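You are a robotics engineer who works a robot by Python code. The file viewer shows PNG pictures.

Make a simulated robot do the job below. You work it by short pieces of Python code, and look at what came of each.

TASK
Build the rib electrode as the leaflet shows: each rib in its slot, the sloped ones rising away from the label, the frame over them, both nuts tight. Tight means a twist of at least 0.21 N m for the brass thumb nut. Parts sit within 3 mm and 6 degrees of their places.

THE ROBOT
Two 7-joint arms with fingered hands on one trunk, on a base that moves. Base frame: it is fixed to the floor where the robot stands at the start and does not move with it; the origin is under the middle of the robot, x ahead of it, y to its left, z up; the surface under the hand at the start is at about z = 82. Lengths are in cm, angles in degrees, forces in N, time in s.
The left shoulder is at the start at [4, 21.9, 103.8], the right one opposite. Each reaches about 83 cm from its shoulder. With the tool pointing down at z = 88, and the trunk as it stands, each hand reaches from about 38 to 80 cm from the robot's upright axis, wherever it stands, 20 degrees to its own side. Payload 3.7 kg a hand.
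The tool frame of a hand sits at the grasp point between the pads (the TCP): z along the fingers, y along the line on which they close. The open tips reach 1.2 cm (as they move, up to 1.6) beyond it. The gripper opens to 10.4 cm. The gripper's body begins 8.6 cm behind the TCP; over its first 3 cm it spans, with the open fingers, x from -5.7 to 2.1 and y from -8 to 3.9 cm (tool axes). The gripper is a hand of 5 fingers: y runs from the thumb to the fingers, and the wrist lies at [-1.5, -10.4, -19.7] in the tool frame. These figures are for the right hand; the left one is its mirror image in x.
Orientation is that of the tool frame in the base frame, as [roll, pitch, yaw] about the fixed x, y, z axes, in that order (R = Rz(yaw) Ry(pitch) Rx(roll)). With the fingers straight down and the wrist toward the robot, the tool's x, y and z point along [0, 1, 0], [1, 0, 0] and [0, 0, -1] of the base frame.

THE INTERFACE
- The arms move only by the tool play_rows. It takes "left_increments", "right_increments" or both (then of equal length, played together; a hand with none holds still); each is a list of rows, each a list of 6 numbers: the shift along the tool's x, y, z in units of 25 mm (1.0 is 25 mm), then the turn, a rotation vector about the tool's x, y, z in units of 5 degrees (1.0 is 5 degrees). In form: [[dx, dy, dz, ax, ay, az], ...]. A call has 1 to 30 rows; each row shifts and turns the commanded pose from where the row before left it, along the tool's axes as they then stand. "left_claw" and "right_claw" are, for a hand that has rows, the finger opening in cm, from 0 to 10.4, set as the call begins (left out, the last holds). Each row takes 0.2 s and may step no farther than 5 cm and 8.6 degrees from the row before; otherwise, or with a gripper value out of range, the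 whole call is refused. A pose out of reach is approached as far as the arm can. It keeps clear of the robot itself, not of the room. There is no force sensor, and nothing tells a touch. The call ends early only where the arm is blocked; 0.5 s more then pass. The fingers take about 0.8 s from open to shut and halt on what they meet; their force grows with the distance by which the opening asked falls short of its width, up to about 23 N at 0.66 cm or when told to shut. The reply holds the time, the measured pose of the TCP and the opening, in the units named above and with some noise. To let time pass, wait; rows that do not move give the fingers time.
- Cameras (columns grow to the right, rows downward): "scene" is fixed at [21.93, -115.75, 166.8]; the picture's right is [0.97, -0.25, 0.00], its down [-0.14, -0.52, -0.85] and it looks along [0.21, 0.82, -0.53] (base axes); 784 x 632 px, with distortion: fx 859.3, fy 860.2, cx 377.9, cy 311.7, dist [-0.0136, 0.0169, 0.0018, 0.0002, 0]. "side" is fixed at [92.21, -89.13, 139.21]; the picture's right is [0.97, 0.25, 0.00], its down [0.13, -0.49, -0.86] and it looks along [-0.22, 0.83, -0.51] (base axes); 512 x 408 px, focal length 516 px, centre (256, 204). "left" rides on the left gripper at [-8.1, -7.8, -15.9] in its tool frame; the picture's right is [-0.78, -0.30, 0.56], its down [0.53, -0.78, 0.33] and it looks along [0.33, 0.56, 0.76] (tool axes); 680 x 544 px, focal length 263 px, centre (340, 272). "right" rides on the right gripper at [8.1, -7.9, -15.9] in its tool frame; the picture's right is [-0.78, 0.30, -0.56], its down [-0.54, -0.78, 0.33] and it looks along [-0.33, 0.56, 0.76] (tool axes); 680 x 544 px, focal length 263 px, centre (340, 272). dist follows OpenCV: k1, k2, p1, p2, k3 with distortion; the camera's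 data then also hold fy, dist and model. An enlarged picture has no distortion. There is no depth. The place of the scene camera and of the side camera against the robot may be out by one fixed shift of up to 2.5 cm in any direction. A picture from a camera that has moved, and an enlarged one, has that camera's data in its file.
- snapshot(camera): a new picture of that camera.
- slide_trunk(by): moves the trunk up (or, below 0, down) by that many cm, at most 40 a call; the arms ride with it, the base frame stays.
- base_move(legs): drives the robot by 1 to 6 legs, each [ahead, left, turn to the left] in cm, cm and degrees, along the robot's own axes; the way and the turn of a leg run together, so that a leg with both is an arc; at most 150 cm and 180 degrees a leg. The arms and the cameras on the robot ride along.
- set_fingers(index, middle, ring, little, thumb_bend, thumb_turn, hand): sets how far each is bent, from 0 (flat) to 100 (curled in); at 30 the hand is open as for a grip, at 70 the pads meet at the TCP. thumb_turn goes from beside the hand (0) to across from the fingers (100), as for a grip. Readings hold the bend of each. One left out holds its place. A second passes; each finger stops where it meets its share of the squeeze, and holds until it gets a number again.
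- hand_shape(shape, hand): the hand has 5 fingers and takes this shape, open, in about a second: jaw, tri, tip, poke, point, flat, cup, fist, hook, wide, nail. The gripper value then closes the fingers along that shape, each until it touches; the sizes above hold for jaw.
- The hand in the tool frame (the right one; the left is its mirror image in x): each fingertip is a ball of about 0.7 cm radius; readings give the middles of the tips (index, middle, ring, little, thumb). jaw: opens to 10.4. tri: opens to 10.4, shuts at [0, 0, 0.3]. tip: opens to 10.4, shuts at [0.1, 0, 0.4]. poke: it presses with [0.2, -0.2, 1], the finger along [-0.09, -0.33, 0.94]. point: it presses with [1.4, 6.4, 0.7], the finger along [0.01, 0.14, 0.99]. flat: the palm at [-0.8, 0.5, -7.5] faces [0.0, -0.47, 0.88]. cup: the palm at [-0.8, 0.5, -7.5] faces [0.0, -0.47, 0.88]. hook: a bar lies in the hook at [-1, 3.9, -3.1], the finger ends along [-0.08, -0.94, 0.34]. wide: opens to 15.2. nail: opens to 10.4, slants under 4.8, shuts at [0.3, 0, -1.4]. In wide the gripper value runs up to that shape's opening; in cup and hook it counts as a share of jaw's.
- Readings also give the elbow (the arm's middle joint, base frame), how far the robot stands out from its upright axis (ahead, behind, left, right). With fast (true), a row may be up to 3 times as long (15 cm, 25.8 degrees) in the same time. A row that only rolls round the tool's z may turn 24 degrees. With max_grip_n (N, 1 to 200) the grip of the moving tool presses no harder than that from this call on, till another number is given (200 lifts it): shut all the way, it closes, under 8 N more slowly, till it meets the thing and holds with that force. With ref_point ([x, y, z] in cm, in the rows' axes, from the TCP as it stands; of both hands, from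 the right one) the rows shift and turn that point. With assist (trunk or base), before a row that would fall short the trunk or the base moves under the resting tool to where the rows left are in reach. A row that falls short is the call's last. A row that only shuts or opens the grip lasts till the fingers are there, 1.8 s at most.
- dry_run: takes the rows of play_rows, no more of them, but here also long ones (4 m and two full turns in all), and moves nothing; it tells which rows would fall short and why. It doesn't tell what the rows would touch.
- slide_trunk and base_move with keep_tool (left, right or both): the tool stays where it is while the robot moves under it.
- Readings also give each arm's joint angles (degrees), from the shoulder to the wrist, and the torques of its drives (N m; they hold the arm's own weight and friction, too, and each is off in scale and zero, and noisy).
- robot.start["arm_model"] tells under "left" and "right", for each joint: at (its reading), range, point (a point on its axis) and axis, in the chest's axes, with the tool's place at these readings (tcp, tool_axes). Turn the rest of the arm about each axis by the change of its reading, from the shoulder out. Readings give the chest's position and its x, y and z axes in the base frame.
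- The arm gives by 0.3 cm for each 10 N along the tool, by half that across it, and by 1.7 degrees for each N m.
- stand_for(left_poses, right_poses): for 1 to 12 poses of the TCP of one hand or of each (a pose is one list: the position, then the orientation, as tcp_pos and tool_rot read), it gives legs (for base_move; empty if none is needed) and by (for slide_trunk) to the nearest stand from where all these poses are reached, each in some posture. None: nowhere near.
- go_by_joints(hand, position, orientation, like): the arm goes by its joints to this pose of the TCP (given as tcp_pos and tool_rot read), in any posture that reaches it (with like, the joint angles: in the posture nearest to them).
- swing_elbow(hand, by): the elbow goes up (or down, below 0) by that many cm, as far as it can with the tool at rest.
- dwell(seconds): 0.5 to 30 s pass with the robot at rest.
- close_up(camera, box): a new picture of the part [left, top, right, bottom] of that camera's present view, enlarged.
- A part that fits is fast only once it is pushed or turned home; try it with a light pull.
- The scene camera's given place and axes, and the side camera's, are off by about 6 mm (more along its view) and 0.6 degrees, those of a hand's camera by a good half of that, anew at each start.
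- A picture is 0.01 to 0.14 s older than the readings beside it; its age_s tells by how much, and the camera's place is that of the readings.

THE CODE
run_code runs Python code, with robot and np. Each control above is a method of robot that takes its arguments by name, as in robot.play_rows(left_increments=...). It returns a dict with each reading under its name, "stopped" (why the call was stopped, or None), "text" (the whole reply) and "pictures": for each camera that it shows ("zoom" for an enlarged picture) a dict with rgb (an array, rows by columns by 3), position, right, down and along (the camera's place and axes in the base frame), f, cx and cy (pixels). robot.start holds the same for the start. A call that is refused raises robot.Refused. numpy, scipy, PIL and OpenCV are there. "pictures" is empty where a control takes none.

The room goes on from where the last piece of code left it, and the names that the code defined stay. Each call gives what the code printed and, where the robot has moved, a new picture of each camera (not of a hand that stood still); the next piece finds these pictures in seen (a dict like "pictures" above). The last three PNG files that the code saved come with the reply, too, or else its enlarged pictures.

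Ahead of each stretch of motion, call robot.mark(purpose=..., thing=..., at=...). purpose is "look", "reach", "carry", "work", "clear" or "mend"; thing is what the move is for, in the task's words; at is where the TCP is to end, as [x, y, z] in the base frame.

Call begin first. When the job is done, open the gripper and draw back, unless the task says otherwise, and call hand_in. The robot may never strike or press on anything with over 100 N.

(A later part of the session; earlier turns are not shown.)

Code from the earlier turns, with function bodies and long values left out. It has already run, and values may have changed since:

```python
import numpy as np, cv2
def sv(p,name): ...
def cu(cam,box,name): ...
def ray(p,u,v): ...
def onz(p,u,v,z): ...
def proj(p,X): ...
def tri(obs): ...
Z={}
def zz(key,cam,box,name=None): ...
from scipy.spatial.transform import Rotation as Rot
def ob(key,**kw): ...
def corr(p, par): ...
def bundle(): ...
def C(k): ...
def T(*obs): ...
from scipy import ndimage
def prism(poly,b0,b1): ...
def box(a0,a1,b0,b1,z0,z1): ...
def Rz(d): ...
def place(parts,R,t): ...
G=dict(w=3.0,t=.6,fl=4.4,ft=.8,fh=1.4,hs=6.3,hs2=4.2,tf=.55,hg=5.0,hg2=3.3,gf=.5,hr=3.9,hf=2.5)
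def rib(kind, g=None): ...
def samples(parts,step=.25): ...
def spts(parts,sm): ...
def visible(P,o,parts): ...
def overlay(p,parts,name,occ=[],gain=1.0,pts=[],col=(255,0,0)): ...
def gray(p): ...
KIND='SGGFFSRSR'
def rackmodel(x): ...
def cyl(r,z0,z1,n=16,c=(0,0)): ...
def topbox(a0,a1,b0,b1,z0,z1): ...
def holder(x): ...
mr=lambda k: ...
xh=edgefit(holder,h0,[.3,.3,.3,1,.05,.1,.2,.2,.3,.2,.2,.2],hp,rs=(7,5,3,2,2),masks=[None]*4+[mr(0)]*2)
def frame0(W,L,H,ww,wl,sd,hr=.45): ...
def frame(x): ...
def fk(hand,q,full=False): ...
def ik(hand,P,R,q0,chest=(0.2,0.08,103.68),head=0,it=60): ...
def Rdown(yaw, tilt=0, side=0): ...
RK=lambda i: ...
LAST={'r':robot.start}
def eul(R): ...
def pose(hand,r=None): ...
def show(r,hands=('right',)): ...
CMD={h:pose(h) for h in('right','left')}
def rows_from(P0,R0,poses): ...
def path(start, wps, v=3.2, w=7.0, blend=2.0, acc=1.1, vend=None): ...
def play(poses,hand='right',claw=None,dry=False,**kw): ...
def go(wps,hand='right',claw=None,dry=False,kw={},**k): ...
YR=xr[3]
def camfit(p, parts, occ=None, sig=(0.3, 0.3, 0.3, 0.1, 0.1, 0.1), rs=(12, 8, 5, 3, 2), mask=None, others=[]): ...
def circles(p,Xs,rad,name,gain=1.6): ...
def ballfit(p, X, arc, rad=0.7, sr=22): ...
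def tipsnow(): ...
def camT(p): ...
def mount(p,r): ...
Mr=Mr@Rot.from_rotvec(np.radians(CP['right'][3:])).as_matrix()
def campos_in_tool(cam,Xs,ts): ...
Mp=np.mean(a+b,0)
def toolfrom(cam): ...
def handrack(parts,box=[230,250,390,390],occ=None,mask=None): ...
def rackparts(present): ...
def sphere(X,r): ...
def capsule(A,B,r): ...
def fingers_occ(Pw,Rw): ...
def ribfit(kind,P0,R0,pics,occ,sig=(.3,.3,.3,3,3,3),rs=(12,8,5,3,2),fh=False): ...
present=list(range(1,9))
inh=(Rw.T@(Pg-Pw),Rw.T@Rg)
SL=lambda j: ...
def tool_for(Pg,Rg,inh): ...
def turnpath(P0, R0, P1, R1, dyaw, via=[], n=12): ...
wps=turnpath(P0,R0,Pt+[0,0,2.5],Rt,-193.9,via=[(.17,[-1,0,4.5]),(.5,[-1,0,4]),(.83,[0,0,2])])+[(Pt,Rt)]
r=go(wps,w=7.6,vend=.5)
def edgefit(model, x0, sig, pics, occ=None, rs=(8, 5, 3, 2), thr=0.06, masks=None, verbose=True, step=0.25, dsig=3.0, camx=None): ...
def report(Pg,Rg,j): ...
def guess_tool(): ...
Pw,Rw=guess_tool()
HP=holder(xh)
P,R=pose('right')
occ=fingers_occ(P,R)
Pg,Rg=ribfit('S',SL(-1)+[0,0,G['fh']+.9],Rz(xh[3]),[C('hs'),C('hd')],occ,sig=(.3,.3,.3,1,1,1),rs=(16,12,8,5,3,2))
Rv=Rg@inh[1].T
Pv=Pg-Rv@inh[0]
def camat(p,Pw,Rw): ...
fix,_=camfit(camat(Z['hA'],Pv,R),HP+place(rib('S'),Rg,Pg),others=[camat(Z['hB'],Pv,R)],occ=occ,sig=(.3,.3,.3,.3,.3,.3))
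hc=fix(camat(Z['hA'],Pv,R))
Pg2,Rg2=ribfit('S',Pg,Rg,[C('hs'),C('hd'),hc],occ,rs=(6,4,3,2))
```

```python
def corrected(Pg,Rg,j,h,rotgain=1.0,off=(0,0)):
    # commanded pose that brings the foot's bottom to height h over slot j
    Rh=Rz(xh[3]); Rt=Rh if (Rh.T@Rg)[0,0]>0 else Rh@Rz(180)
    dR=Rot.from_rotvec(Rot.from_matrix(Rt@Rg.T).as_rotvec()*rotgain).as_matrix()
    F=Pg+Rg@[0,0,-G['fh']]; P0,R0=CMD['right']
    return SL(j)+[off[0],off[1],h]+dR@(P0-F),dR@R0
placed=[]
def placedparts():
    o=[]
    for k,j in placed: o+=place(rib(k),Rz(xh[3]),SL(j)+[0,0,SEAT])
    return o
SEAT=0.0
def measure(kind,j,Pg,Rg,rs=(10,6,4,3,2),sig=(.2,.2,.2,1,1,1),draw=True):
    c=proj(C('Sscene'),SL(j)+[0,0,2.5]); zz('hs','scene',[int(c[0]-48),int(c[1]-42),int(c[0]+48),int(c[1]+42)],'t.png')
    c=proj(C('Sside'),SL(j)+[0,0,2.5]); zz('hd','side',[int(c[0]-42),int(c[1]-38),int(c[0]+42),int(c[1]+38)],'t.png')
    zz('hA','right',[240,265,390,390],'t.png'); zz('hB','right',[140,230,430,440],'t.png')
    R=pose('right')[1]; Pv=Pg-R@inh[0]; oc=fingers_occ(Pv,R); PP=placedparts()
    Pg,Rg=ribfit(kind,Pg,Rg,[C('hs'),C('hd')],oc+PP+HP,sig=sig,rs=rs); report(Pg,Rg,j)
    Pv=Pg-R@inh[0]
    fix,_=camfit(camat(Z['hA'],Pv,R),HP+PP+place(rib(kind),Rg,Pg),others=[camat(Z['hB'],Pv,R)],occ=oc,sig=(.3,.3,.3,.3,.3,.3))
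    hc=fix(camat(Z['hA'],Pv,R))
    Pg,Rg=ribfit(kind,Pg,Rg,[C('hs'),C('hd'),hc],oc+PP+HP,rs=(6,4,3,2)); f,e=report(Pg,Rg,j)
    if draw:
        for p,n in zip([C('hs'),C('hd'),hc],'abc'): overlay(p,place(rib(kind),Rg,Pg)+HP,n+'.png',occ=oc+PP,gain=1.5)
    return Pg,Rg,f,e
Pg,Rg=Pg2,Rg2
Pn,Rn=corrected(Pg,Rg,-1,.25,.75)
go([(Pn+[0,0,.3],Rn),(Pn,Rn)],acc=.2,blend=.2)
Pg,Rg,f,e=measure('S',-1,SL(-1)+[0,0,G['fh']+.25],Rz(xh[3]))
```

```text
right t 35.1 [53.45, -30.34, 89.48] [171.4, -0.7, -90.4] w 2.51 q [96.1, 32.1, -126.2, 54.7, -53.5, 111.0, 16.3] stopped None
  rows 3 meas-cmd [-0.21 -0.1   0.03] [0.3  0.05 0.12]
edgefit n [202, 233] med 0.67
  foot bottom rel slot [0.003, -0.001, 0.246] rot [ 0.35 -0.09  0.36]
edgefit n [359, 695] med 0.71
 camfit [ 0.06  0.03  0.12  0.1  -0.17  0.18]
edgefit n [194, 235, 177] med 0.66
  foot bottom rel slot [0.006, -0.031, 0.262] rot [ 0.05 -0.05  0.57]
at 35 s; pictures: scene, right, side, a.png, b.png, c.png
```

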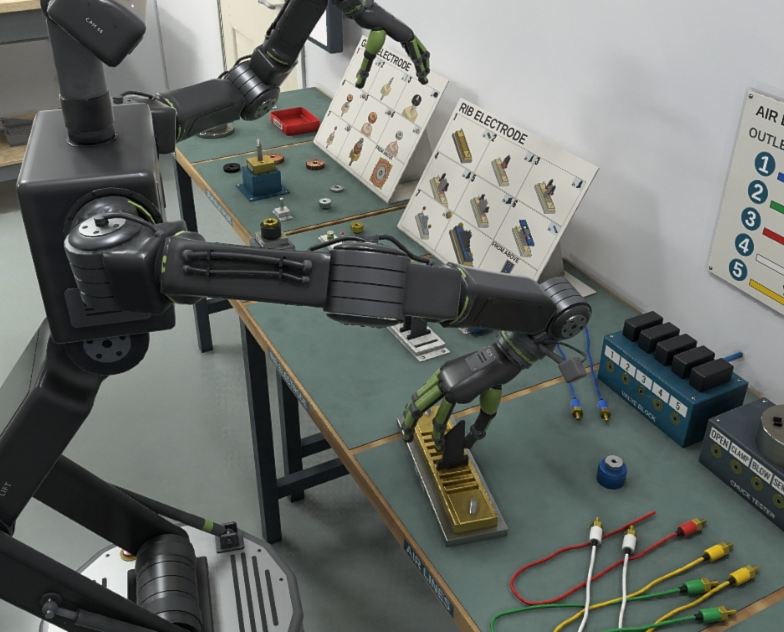

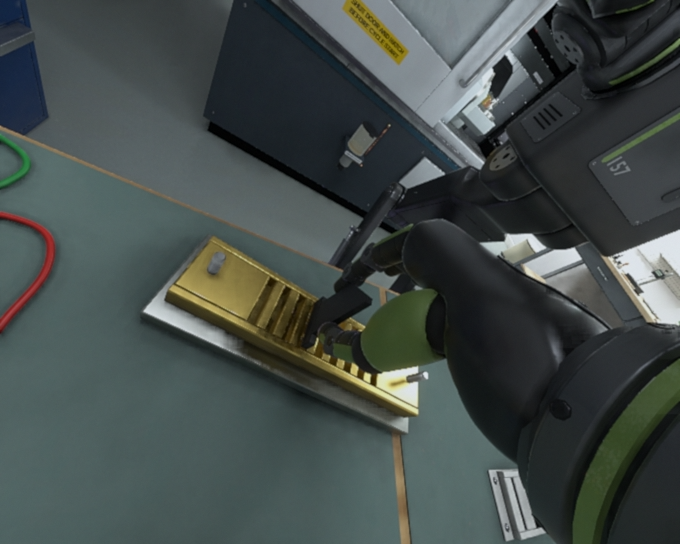

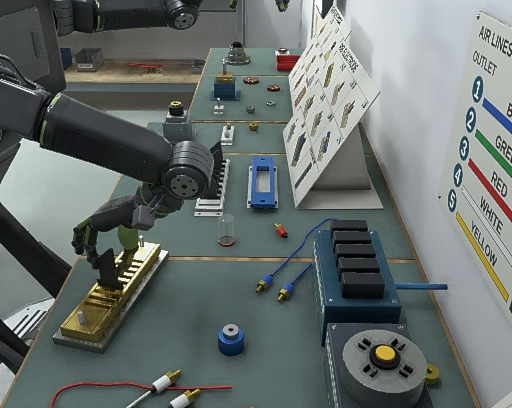

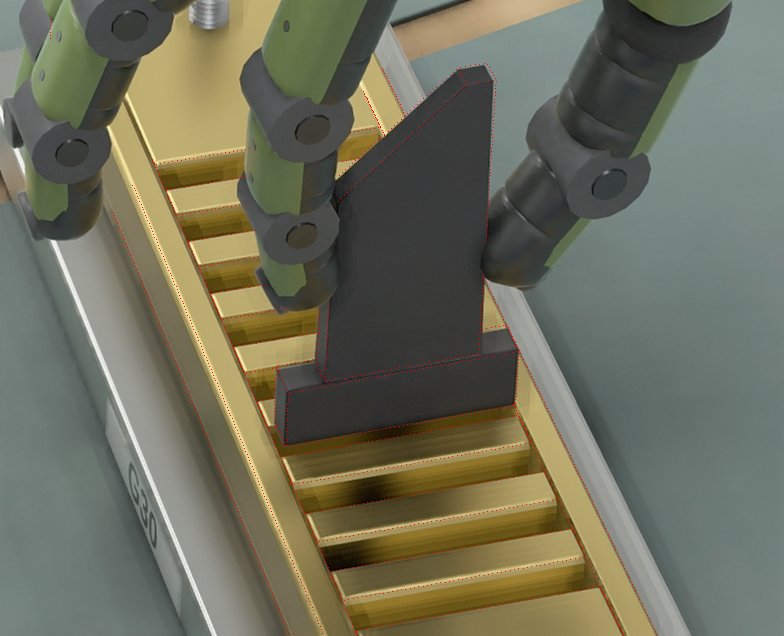

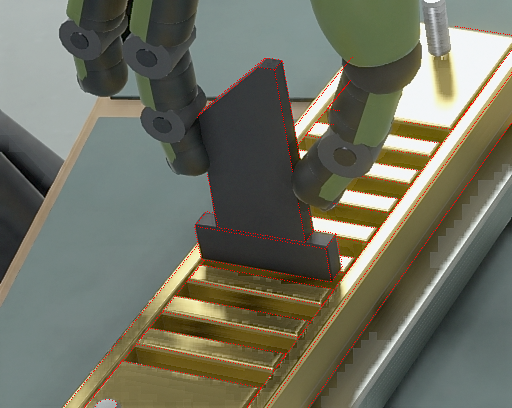

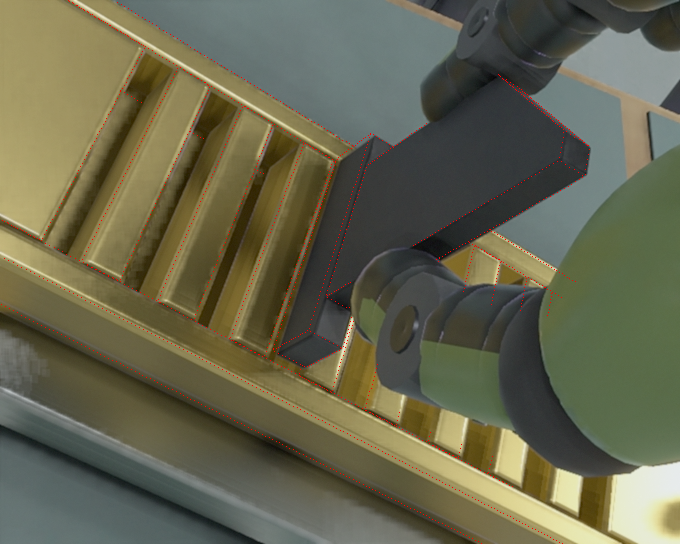

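```python
Pn,Rn=corrected(Pg,Rg,-1,-.6,.6,off=(0,-.012))
go([(Pn,Rn)],v=.3,w=1,acc=.2)
Pg,Rg,f,e=measure('S',-1,SL(-1)+[0,0,G['fh']-.6],Rz(xh[3]))
print(LAST['r']['right_fingertips'],LAST['r']['right_joint torques'])
```

```text
right t 36.3 [53.38, -30.44, 88.53] [171.4, -0.9, -90.9] w 2.51 q [94.9, 31.9, -126.1, 54.0, -53.5, 110.3, 16.3] stopped None
  rows 4 meas-cmd [-0.28 -0.21 -0.06] [ 0.13  0.02 -0.04]
edgefit n [135, 189] med 0.69
  foot bottom rel slot [-0.049, 0.045, -0.597] rot [ 0.71 -0.08  0.2 ]
edgefit n [319, 639] med 0.73
 camfit [ 0.05  0.04  0.11  0.05 -0.23  0.28]
edgefit n [136, 190, 140] med 0.79
  foot bottom rel slot [-0.052, 0.019, -0.603] rot [ 0.36 -0.08  0.15]
[[0.74, 2.67, 0.55], [-1.16, 6.76, 0.28], [-2.88, 6.69, -0.23], [-4.51, 6.02, -2.15], [0.53, -1.32, 0.27]] [17.77, -0.3, 3.52, -1.0, 0.21, 0.88, 0.09]
at 36 s; pictures: scene, right, side, a.png, b.png, c.png
```

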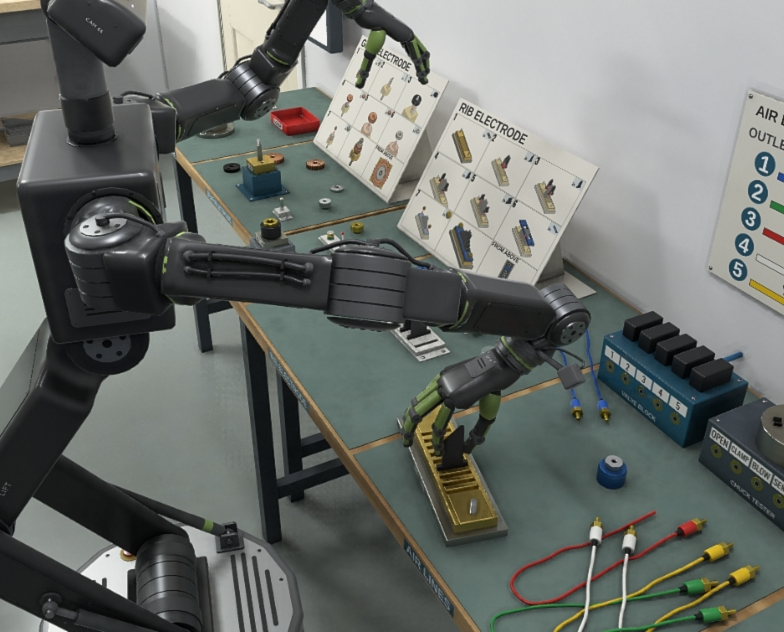

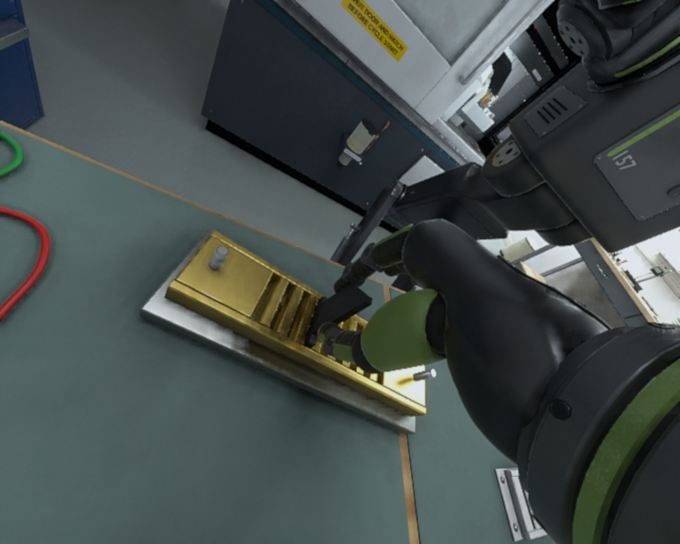

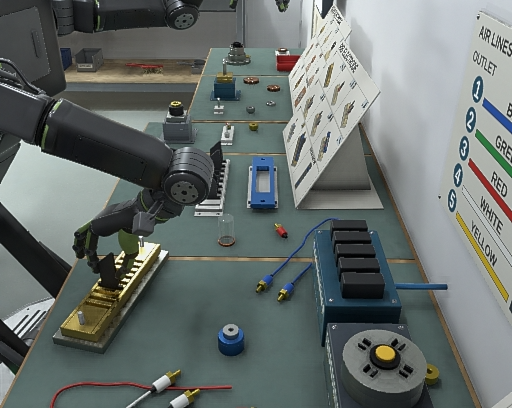

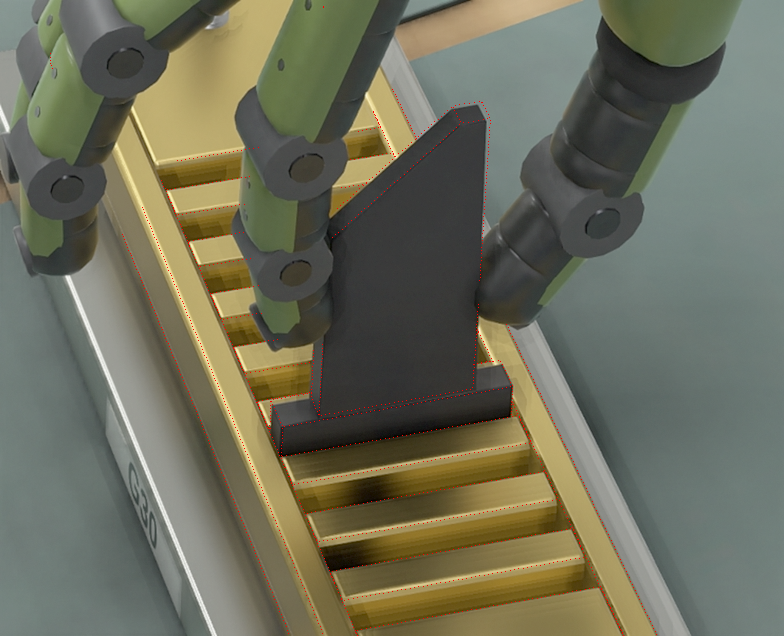

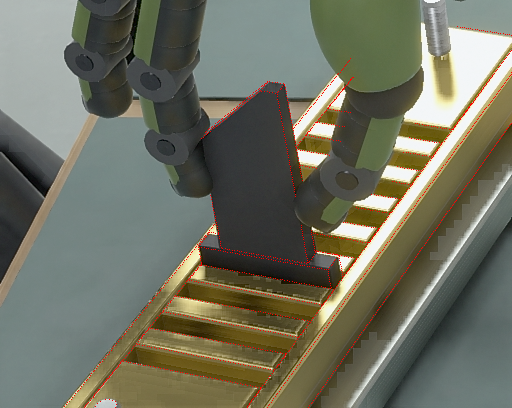

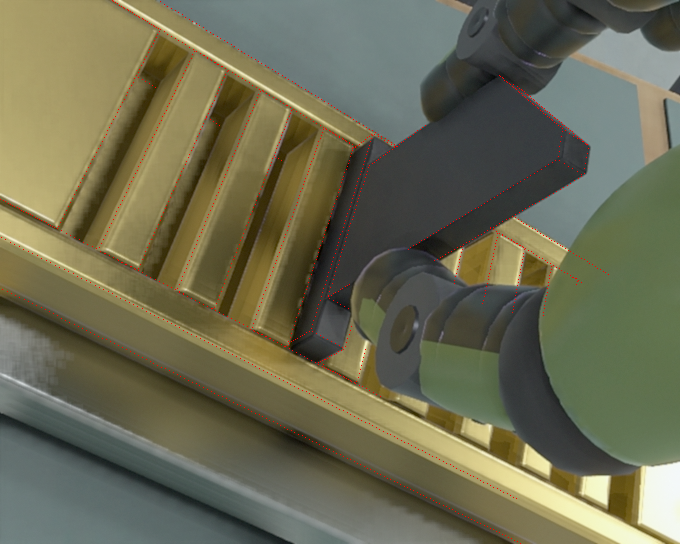

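```python
P0,R0=CMD['right']
go([(P0+[.03,0,-.66],R0)],v=.4,acc=.25)
robot.mark(purpose='clear',thing='first sloped rib',at=[53.4,-30.4,95])
r=show(robot.set_fingers(index=47,thumb_bend=52,hand='right')); print(r['right_fingertips'],r['right_bend'])
Pg,Rg,f,e=measure('S',-1,SL(-1)+[0,0,0],Rz(xh[3]))
```

```text
right t 37.1 [53.54, -30.38, 87.91] [171.4, -0.8, -90.9] w 2.51 q [94.0, 31.5, -126.1, 53.1, -53.7, 109.9, 15.8] stopped None
  rows 3 meas-cmd [-0.15 -0.15 -0.02] [ 0.23  0.01 -0.04]
right t 38.0 [53.52, -30.39, 87.89] [171.4, -0.9, -90.9] w 4.05 q [94.0, 31.5, -126.1, 53.1, -53.7, 109.9, 15.8] stopped None
[[0.58, 3.77, 0.49], [-1.16, 6.76, 0.28], [-2.88, 6.69, -0.23], [-4.51, 6.02, -2.15], [0.37, -1.6, 0.18]] [46.0, 25.0, 25.0, 26.0, 61.0, 99.0]
edgefit n [191, 191] med 0.53
  foot bottom rel slot [0.017, -0.035, -1.311] rot [-0.3  -0.64 -0.21]
edgefit n [384, 655] med 0.7
 camfit [ 0.12  0.03  0.11  0.02 -0.04  0.18]
edgefit n [185, 187, 198] med 0.54
  foot bottom rel slot [0.03, -0.038, -1.314] rot [-0.38 -0.77 -0.26]
at 38 s; pictures: scene, right, side, a.png, b.png, c.png
```

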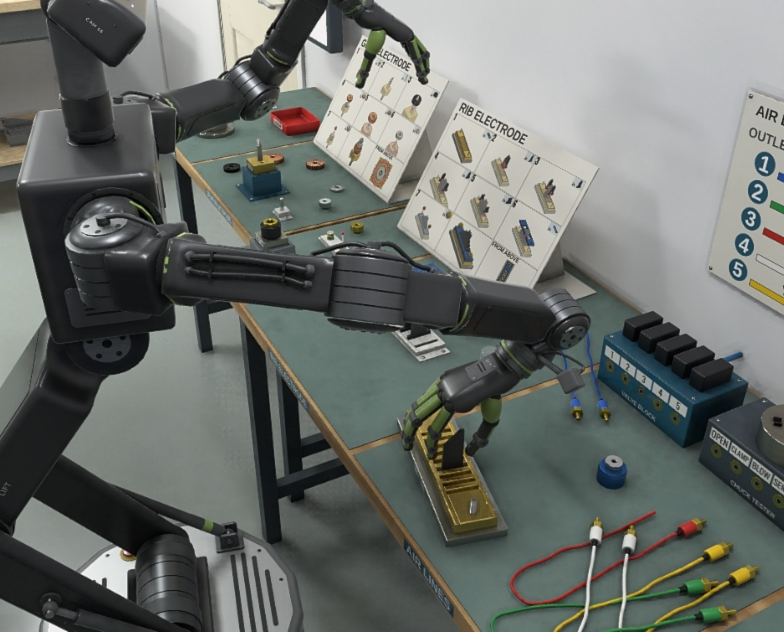

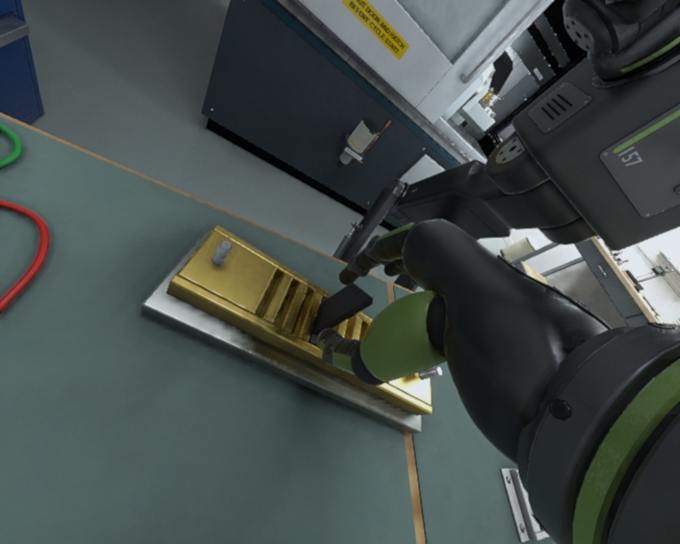

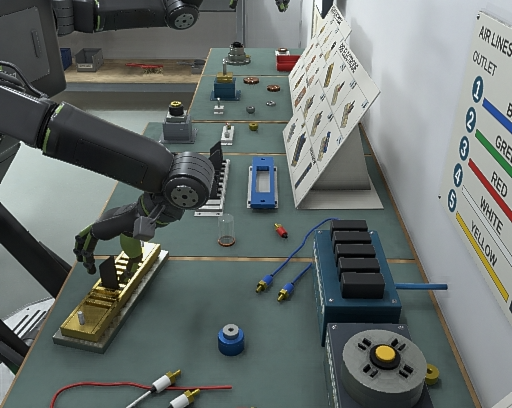

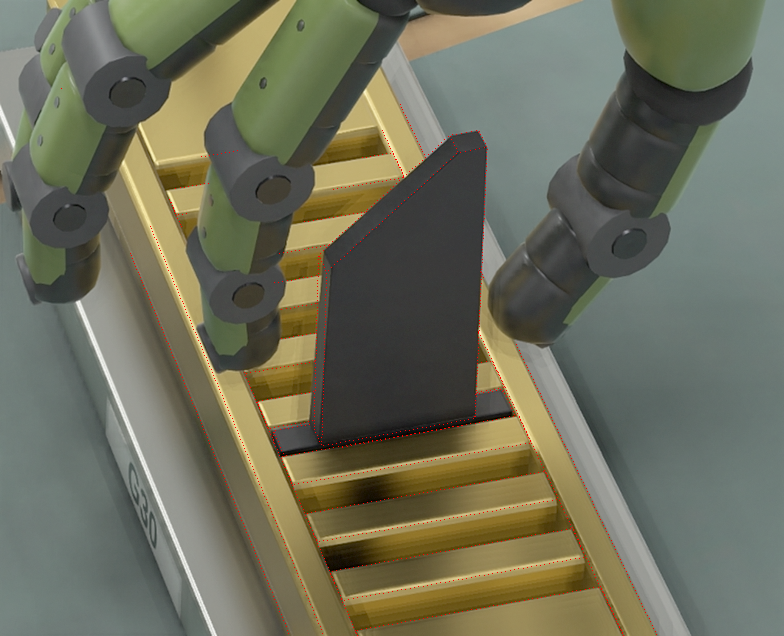

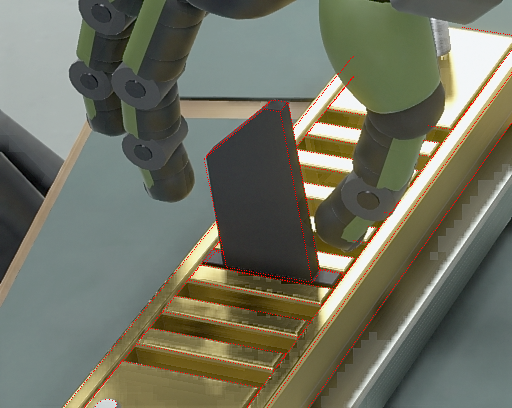

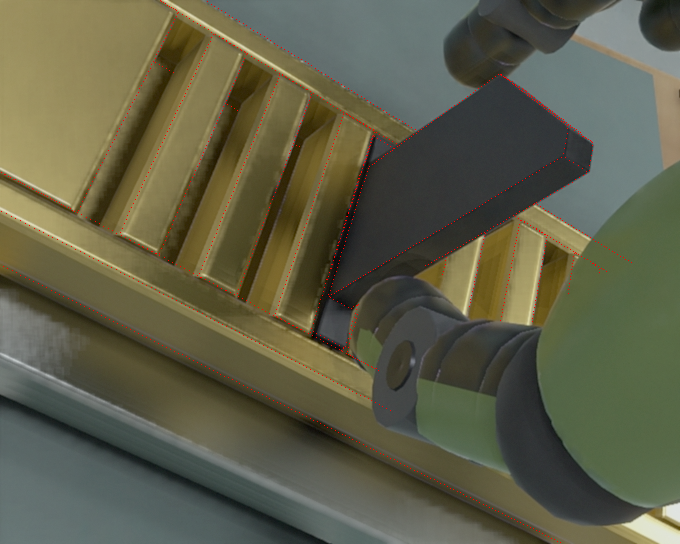

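```python
placed.append(('S',-1))
GH=dict(S=2.6,G=2.4,R=1.75,F=1.7)
PINCH=np.array([.56,.62,.4]); OFFR=np.array([-.10,-.14,.26])
def grasp_pose(i):
    R=Rdown(YR); return RK(i)+[0,0,GH[KIND[i]]]-R@PINCH,R
def approach_done(i):
    global OFFR,inh
    Pc,Rc=CMD['right']; R=pose('right')[1]; Pv=Pc+OFFR
    zz('hA','right',[230,250,390,390],'t.png'); zz('hB','right',[60,150,440,440],'t.png')
    oc=fingers_occ(Pv,R); parts=rackparts(present)
    fix,_=camfit(camat(Z['hA'],Pv,R),parts,others=[camat(Z['hB'],Pv,R)],occ=oc,sig=(.3,.3,.3,.25,.25,.25),rs=(16,12,8,5,3,2))
    hc=fix(camat(Z['hA'],Pv,R)); Pw,Rw=toolfrom(hc); OFFR=Pw-Pc
    k=KIND[i]; oth=rackparts([n for n in present if n!=i])
    g0=G['fh']; G['fh']=.55
    Pg,Rg=ribfit(k,RK(i),Rz(YR),[hc],oc+oth,sig=(.06,.06,.01,.7,.1,.7),rs=(5,3,2)); G['fh']=g0
    X=Pg+Rg@[0,0,GH[k]]; print(' OFFR',OFFR,eul(Rw),'rib off',Rz(YR).T@(X-RK(i)-[0,0,GH[k]]))
    overlay(hc,parts,'a.png',occ=oc,gain=1.5)
    return X-Rw@PINCH-OFFR
i=5
Pgp,Rgp=grasp_pose(i)
robot.mark(purpose='reach',thing='second sloped rib',at=list(map(float,Pgp)))
P0,R0=CMD['right']; top=Pgp-OFFR; top[2]=93.5
Rg0=Rz(.3)@Rgp
wps=[(P0+[0,0,6.3],R0)]+turnpath(P0+[0,0,6.3],R0,top,Rg0,194.5,via=[(.3,[0,0,1]),(.8,[0,0,1])])+[(Pgp-OFFR+[0,0,1.6],Rg0)]
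r=go(wps,w=7.8,blend=1.5); print(r['right_fingertips'],r['right_bend'])
Pn=approach_done(i); print(Pn-CMD['right'][0])
```

```text
right t 44.9 [54.87, 13.49, 88.16] [-180.0, -0.1, 103.8] w 3.94 q [101.0, -1.0, -118.2, 95.3, -123.4, 59.8, -80.7] stopped None
  rows 31 meas-cmd [-0.23  0.08 -0.  ] [ 0.1   0.02 -0.12]
[[0.54, 3.71, 0.39], [-1.16, 6.76, 0.28], [-2.88, 6.69, -0.23], [-4.51, 6.02, -2.15], [0.37, -1.6, 0.18]] [47.0, 25.0, 25.0, 26.0, 61.0, 99.0]
edgefit n [437, 479] med 0.64
 camfit [ 0.06  0.25 -0.15 -0.36 -0.    0.11]
edgefit n [221] med 0.7
 OFFR [-0.03  0.03  0.15] [-179.92    0.25  103.91] rib off [-0.01  0.01 -0.  ]
[-0.08 -0.16 -1.49]
at 45 s; pictures: scene, right, side, t.png, a.png
```

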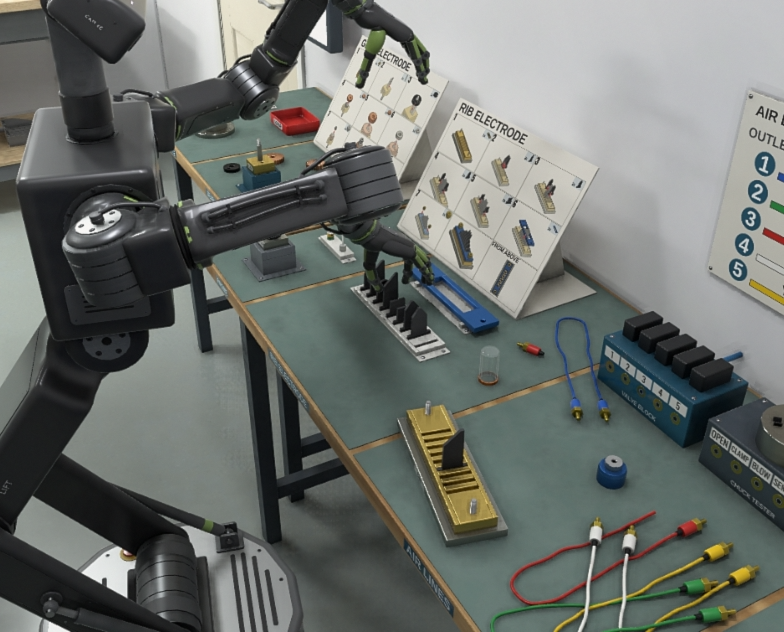

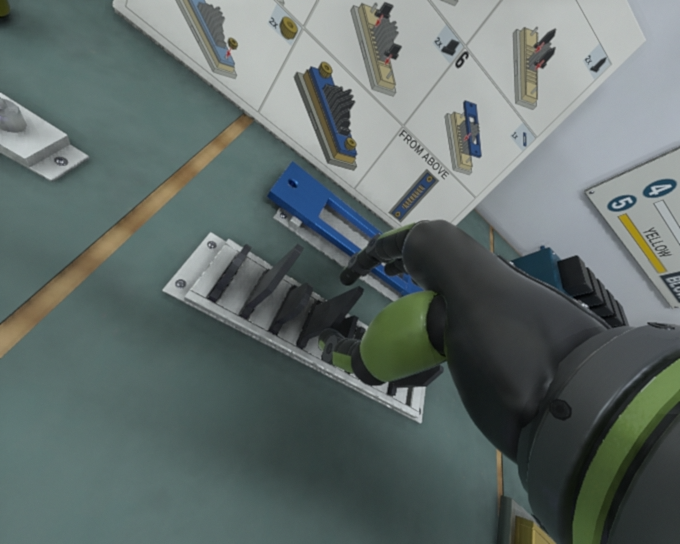

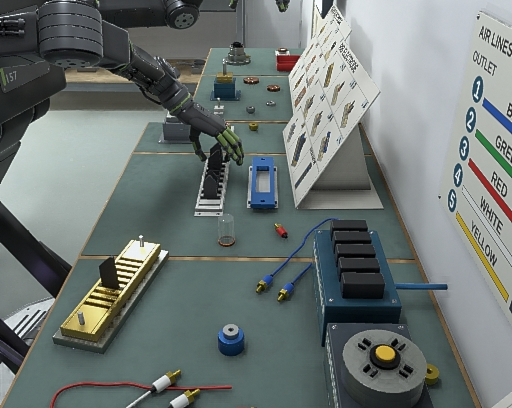

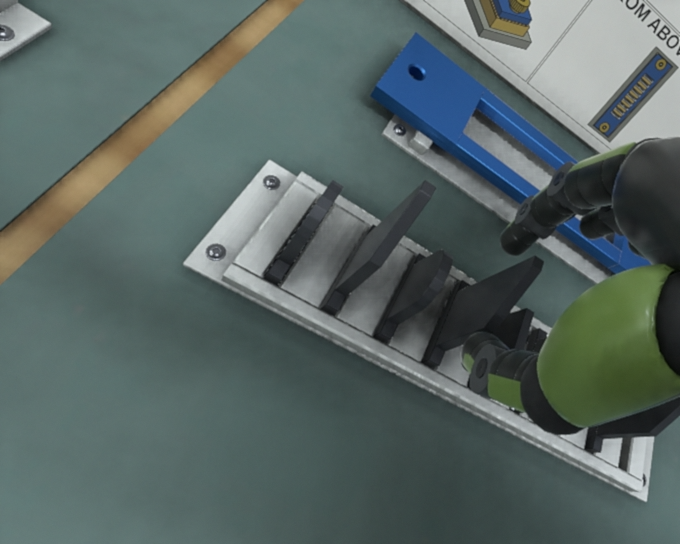

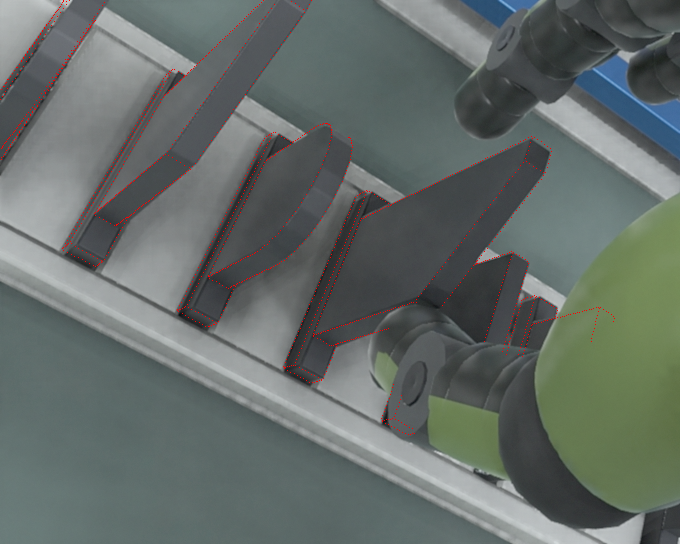

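```python
r=show(robot.set_fingers(thumb_bend=54,hand='right')); print(r['right_fingertips'],r['right_bend'])
Pn=approach_done(i); print(Pn-CMD['right'][0])
```

```text
right t 45.9 [54.84, 13.49, 88.18] [179.9, -0.1, 103.8] w 5.12 q [101.0, -1.0, -118.2, 95.4, -123.4, 59.8, -80.7] stopped None
[[0.54, 3.71, 0.39], [-1.16, 6.76, 0.28], [-2.88, 6.69, -0.23], [-4.51, 6.02, -2.15], [0.29, -2.9, 0.27]] [47.0, 25.0, 25.0, 26.0, 55.0, 98.0]
edgefit n [482, 540] med 0.63
 camfit [-0.05  0.09 -0.03 -0.36 -0.02  0.05]
edgefit n [230] med 0.69
 OFFR [-0.07  0.03  0.16] [179.96   0.25 103.85] rib off [-0.01  0.01 -0.  ]
[-0.03 -0.17 -1.5 ]
at 46 s; pictures: scene, right, side, t.png, a.png
```

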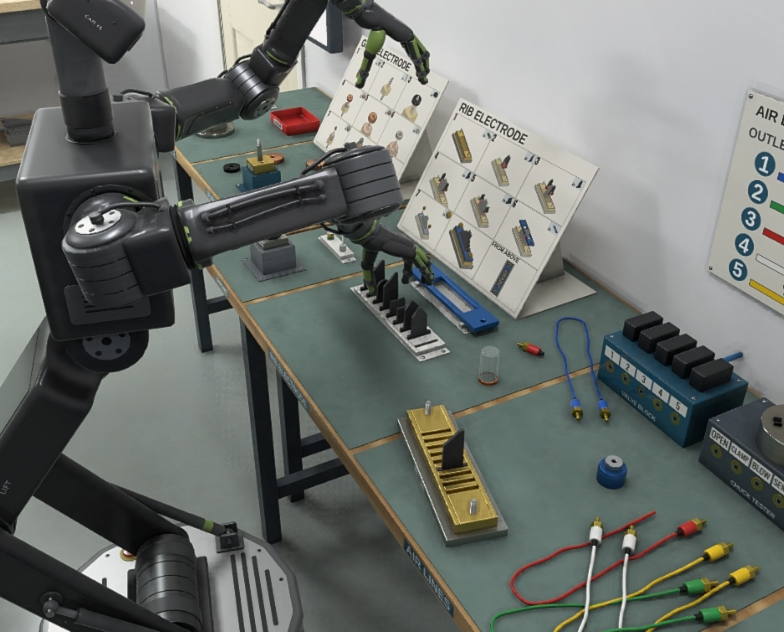

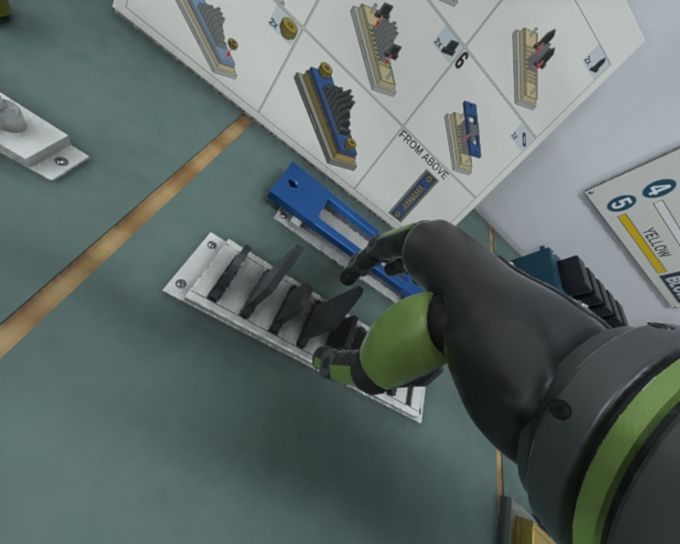

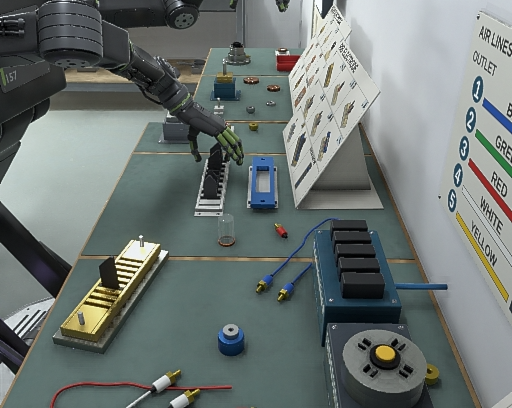

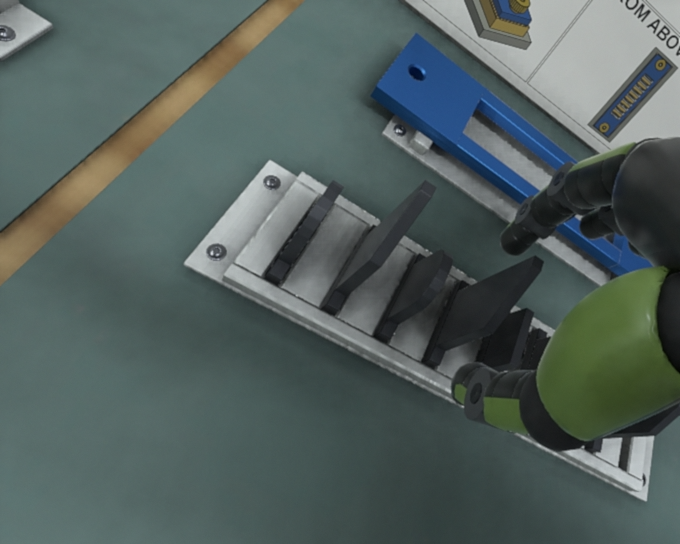

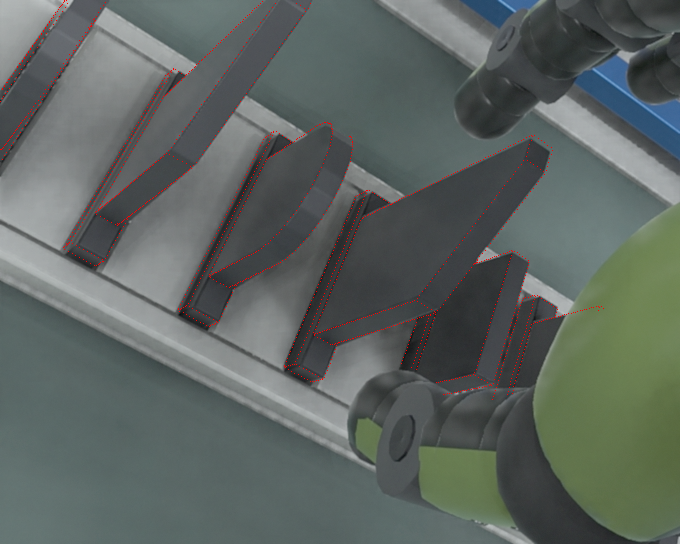

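```python
go([(Pn,CMD['right'][1])],acc=.5)
r=show(robot.set_fingers(index=51,thumb_bend=60,thumb_turn=96.5,hand='right')); print(r['right_fingertips'],r['right_bend'])
Pn=approach_done(i); print(Pn-CMD['right'][0])
tp=tipsnow()
if abs(tp[4][0]-.56)<.13 and np.abs(Pn-CMD['right'][0])[:2].max()<.12:
    r=show(robot.set_fingers(index=68,thumb_bend=68,thumb_turn=96.5,hand='right')); print(r['right_fingertips'],r['right_bend'])
    zz('h1','side',[185,130,255,190],'b.png'); zz('hA','right',[280,260,390,380],'c.png')
```

```text
right t 46.9 [54.89, 13.31, 86.74] [-180.0, -0.2, 103.8] w 5.12 q [97.8, -0.4, -117.6, 94.9, -126.3, 60.8, -80.8] stopped None
  rows 3 meas-cmd [-0.18  0.06  0.08] [ 0.19  0.05 -0.12]
right t 47.7 [54.93, 13.17, 86.61] [179.9, -0.1, 103.8] w 3.91 q [97.7, -0.4, -117.6, 94.9, -126.4, 60.8, -80.8] stopped None
[[0.61, 3.25, 0.43], [-1.16, 6.76, 0.28], [-2.88, 6.69, -0.23], [-4.51, 6.02, -2.15], [0.53, -2.07, 0.22]] [50.0, 25.0, 25.0, 26.0, 52.0, 98.0]
edgefit n [404, 501] med 0.68
 camfit [-0.03  0.01 -0.01 -0.19 -0.01  0.14]
edgefit n [232] med 0.57
 OFFR [-0.09  0.01  0.17] [179.94   0.09 103.94] rib off [-0.01  0.02 -0.  ]
[ 0.01  0.03 -0.01]
right t 49.0 [54.76, 13.23, 86.73] [179.9, -0.1, 103.8] w 2.53 q [97.8, -0.4, -117.6, 94.9, -126.4, 60.8, -80.8] stopped None
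[[0.8, 2.87, 0.58], [-1.16, 6.76, 0.28], [-2.88, 6.69, -0.23], [-4.51, 6.02, -2.15], [0.59, -1.12, 0.29]] [51.0, 25.0, 25.0, 26.0, 45.0, 98.0]
at 49 s; pictures: scene, right, side, a.png, b.png, c.png
```

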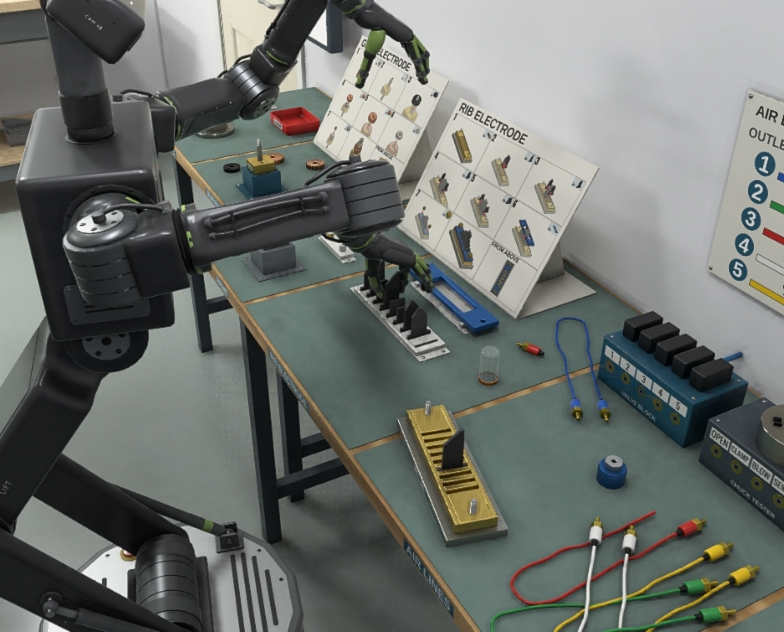

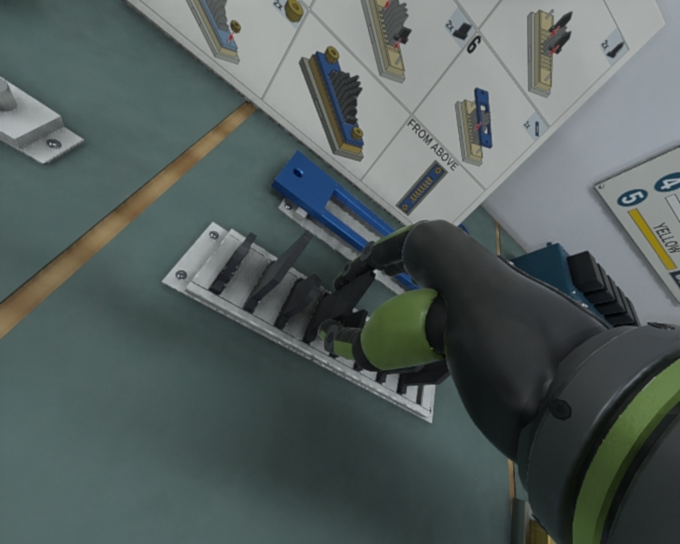

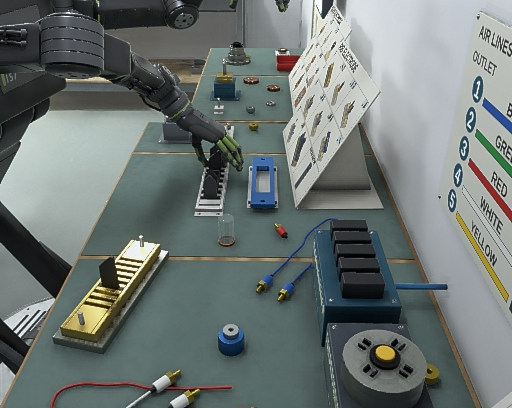

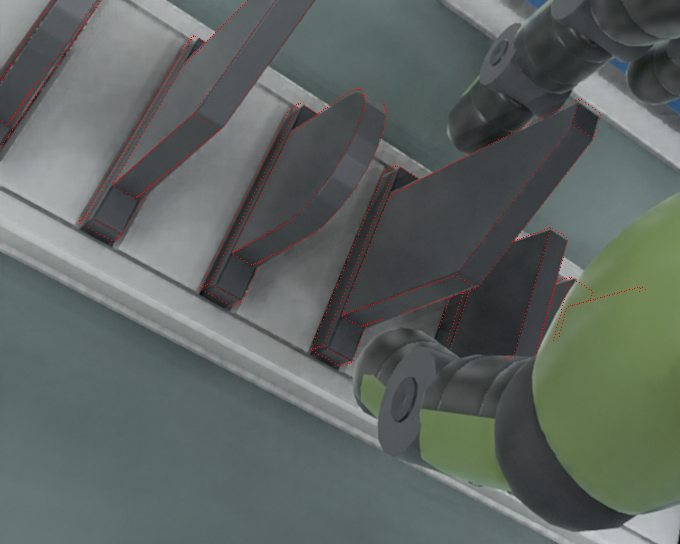

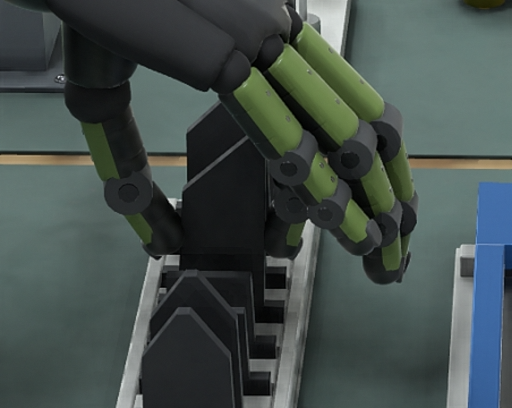

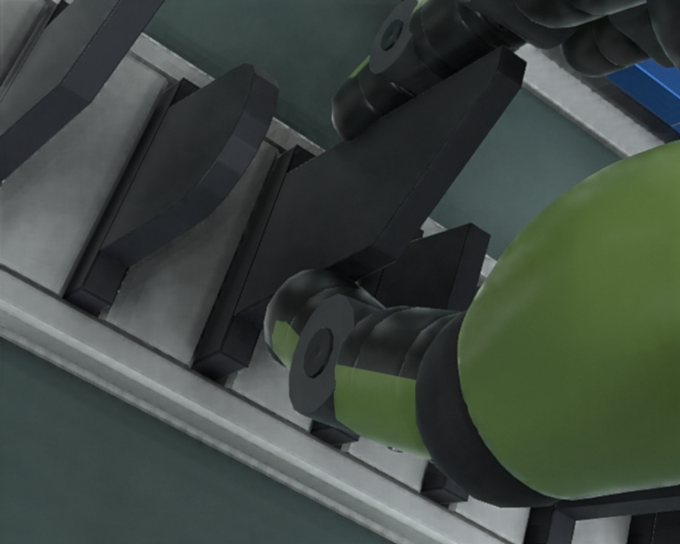

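```python
def inhand(kind,inh0,sig=(.15,.3,.15,4,1.5,1.5),name=None,occx=[]):
    # rib pose in the tool frame, from the hand camera alone
    zz('hI','right',[280,260,390,380],'t.png'); hc=camat(Z['hI'],np.zeros(3),np.eye(3)); oc=fingers_occ(np.zeros(3),np.eye(3))+occx
    P,R=ribfit(kind,inh0[0],inh0[1],[hc],oc,sig=sig,rs=(20,14,9,5,3,2))
    if name: overlay(hc,place(rib(kind),R,P),name,occ=oc,gain=1.7)
    print(' in hand',P,np.degrees(Rot.from_matrix(R@Rdown(0)).as_rotvec())); return P,R
def inh_guess(kind):
    tp=tipsnow(); yc=(tp[0][1]+tp[4][1])/2; t=np.degrees((yc-PINCH[1])/(GH[kind]+G['fh']))
    R=Rot.from_euler('x',t,degrees=True).as_matrix()@Rdown(0).T
    return np.array([PINCH[0],yc,PINCH[2]])-R@[0,0,GH[kind]-abs(np.radians(t))*2.2],R
OFFH=np.array([-.1,-.15,.2])
def carry(i,j,name,lift=7.5,h=1.0):
    global inh,Pg,Rg
    kind=KIND[i]; present.remove(i); inh=inh_guess(kind)
    Pt,Rt=tool_for(SL(j)+[0,0,G['fh']+h],Rz(xh[3]),inh); Pt=Pt-OFFH; Rt=Rz(.3)@Rt
    robot.mark(purpose='carry',thing=name,at=list(map(float,Pt-[0,0,h+1.3])))
    P0,R0=CMD['right']; over=max([2.3]+[{'S':6.5}.get(k,5.3) for k,jj in placed if jj>j])
    up=Pt+[0,0,over+.6-h+.8]
    wps=[(P0+[0,0,lift],R0),(up+[0,2.5 if over<3 else 0,0],Rt)]+([(Pt+[0,0,.8],Rt)] if over<3 else [])+[(Pt,Rt)]
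    ps=path(CMD['right'],[(P0+[0,0,.9],R0)],v=.5,acc=.3,vend=5)
    ps+=path(ps[-1],wps,blend=2.0,vend=.45)
    r=play(ps); print(r['right_fingertips'])
    inh=inhand(kind,inh)
    R=pose('right')[1]; Pv=CMD['right'][0]+OFFH
    return measure(kind,j,Pv+R@inh[0],R@inh[1],rs=(18,13,9,6,4,3,2),sig=(.3,.3,.3,1.2,1.2,1.2))
Pg,Rg,f,e=carry(5,0,'second sloped rib')
```

```text
right t 54.9 [51.65, -29.99, 90.23] [176.4, 0.0, 90.0] w 2.53 q [106.2, 81.4, -123.3, 126.1, -135.6, 50.0, -116.6] stopped None
  rows 24 meas-cmd [-0.15  0.01  0.05] [-0.    0.14 -0.01]
[[0.8, 2.87, 0.58], [-1.16, 6.76, 0.28], [-2.88, 6.69, -0.23], [-4.51, 6.02, -2.15], [0.69, -1.11, 0.29]]
edgefit n [175] med 0.53
 in hand [0.66 0.91 3.  ] [ 1.16 -0.14  2.68]
edgefit n [129, 42] med 0.59
  foot bottom rel slot [0.078, 0.244, 0.871] rot [ 1.52 -1.52 -2.21]
edgefit n [485, 797] med 0.42
 camfit [ 0.07 -0.19  0.06  0.29 -0.01  0.01]
edgefit n [135, 43, 172] med 0.62
  foot bottom rel slot [0.064, 0.244, 0.858] rot [ 1.48 -1.39 -2.29]
at 55 s; pictures: scene, right, side, a.png, b.png, c.png
```

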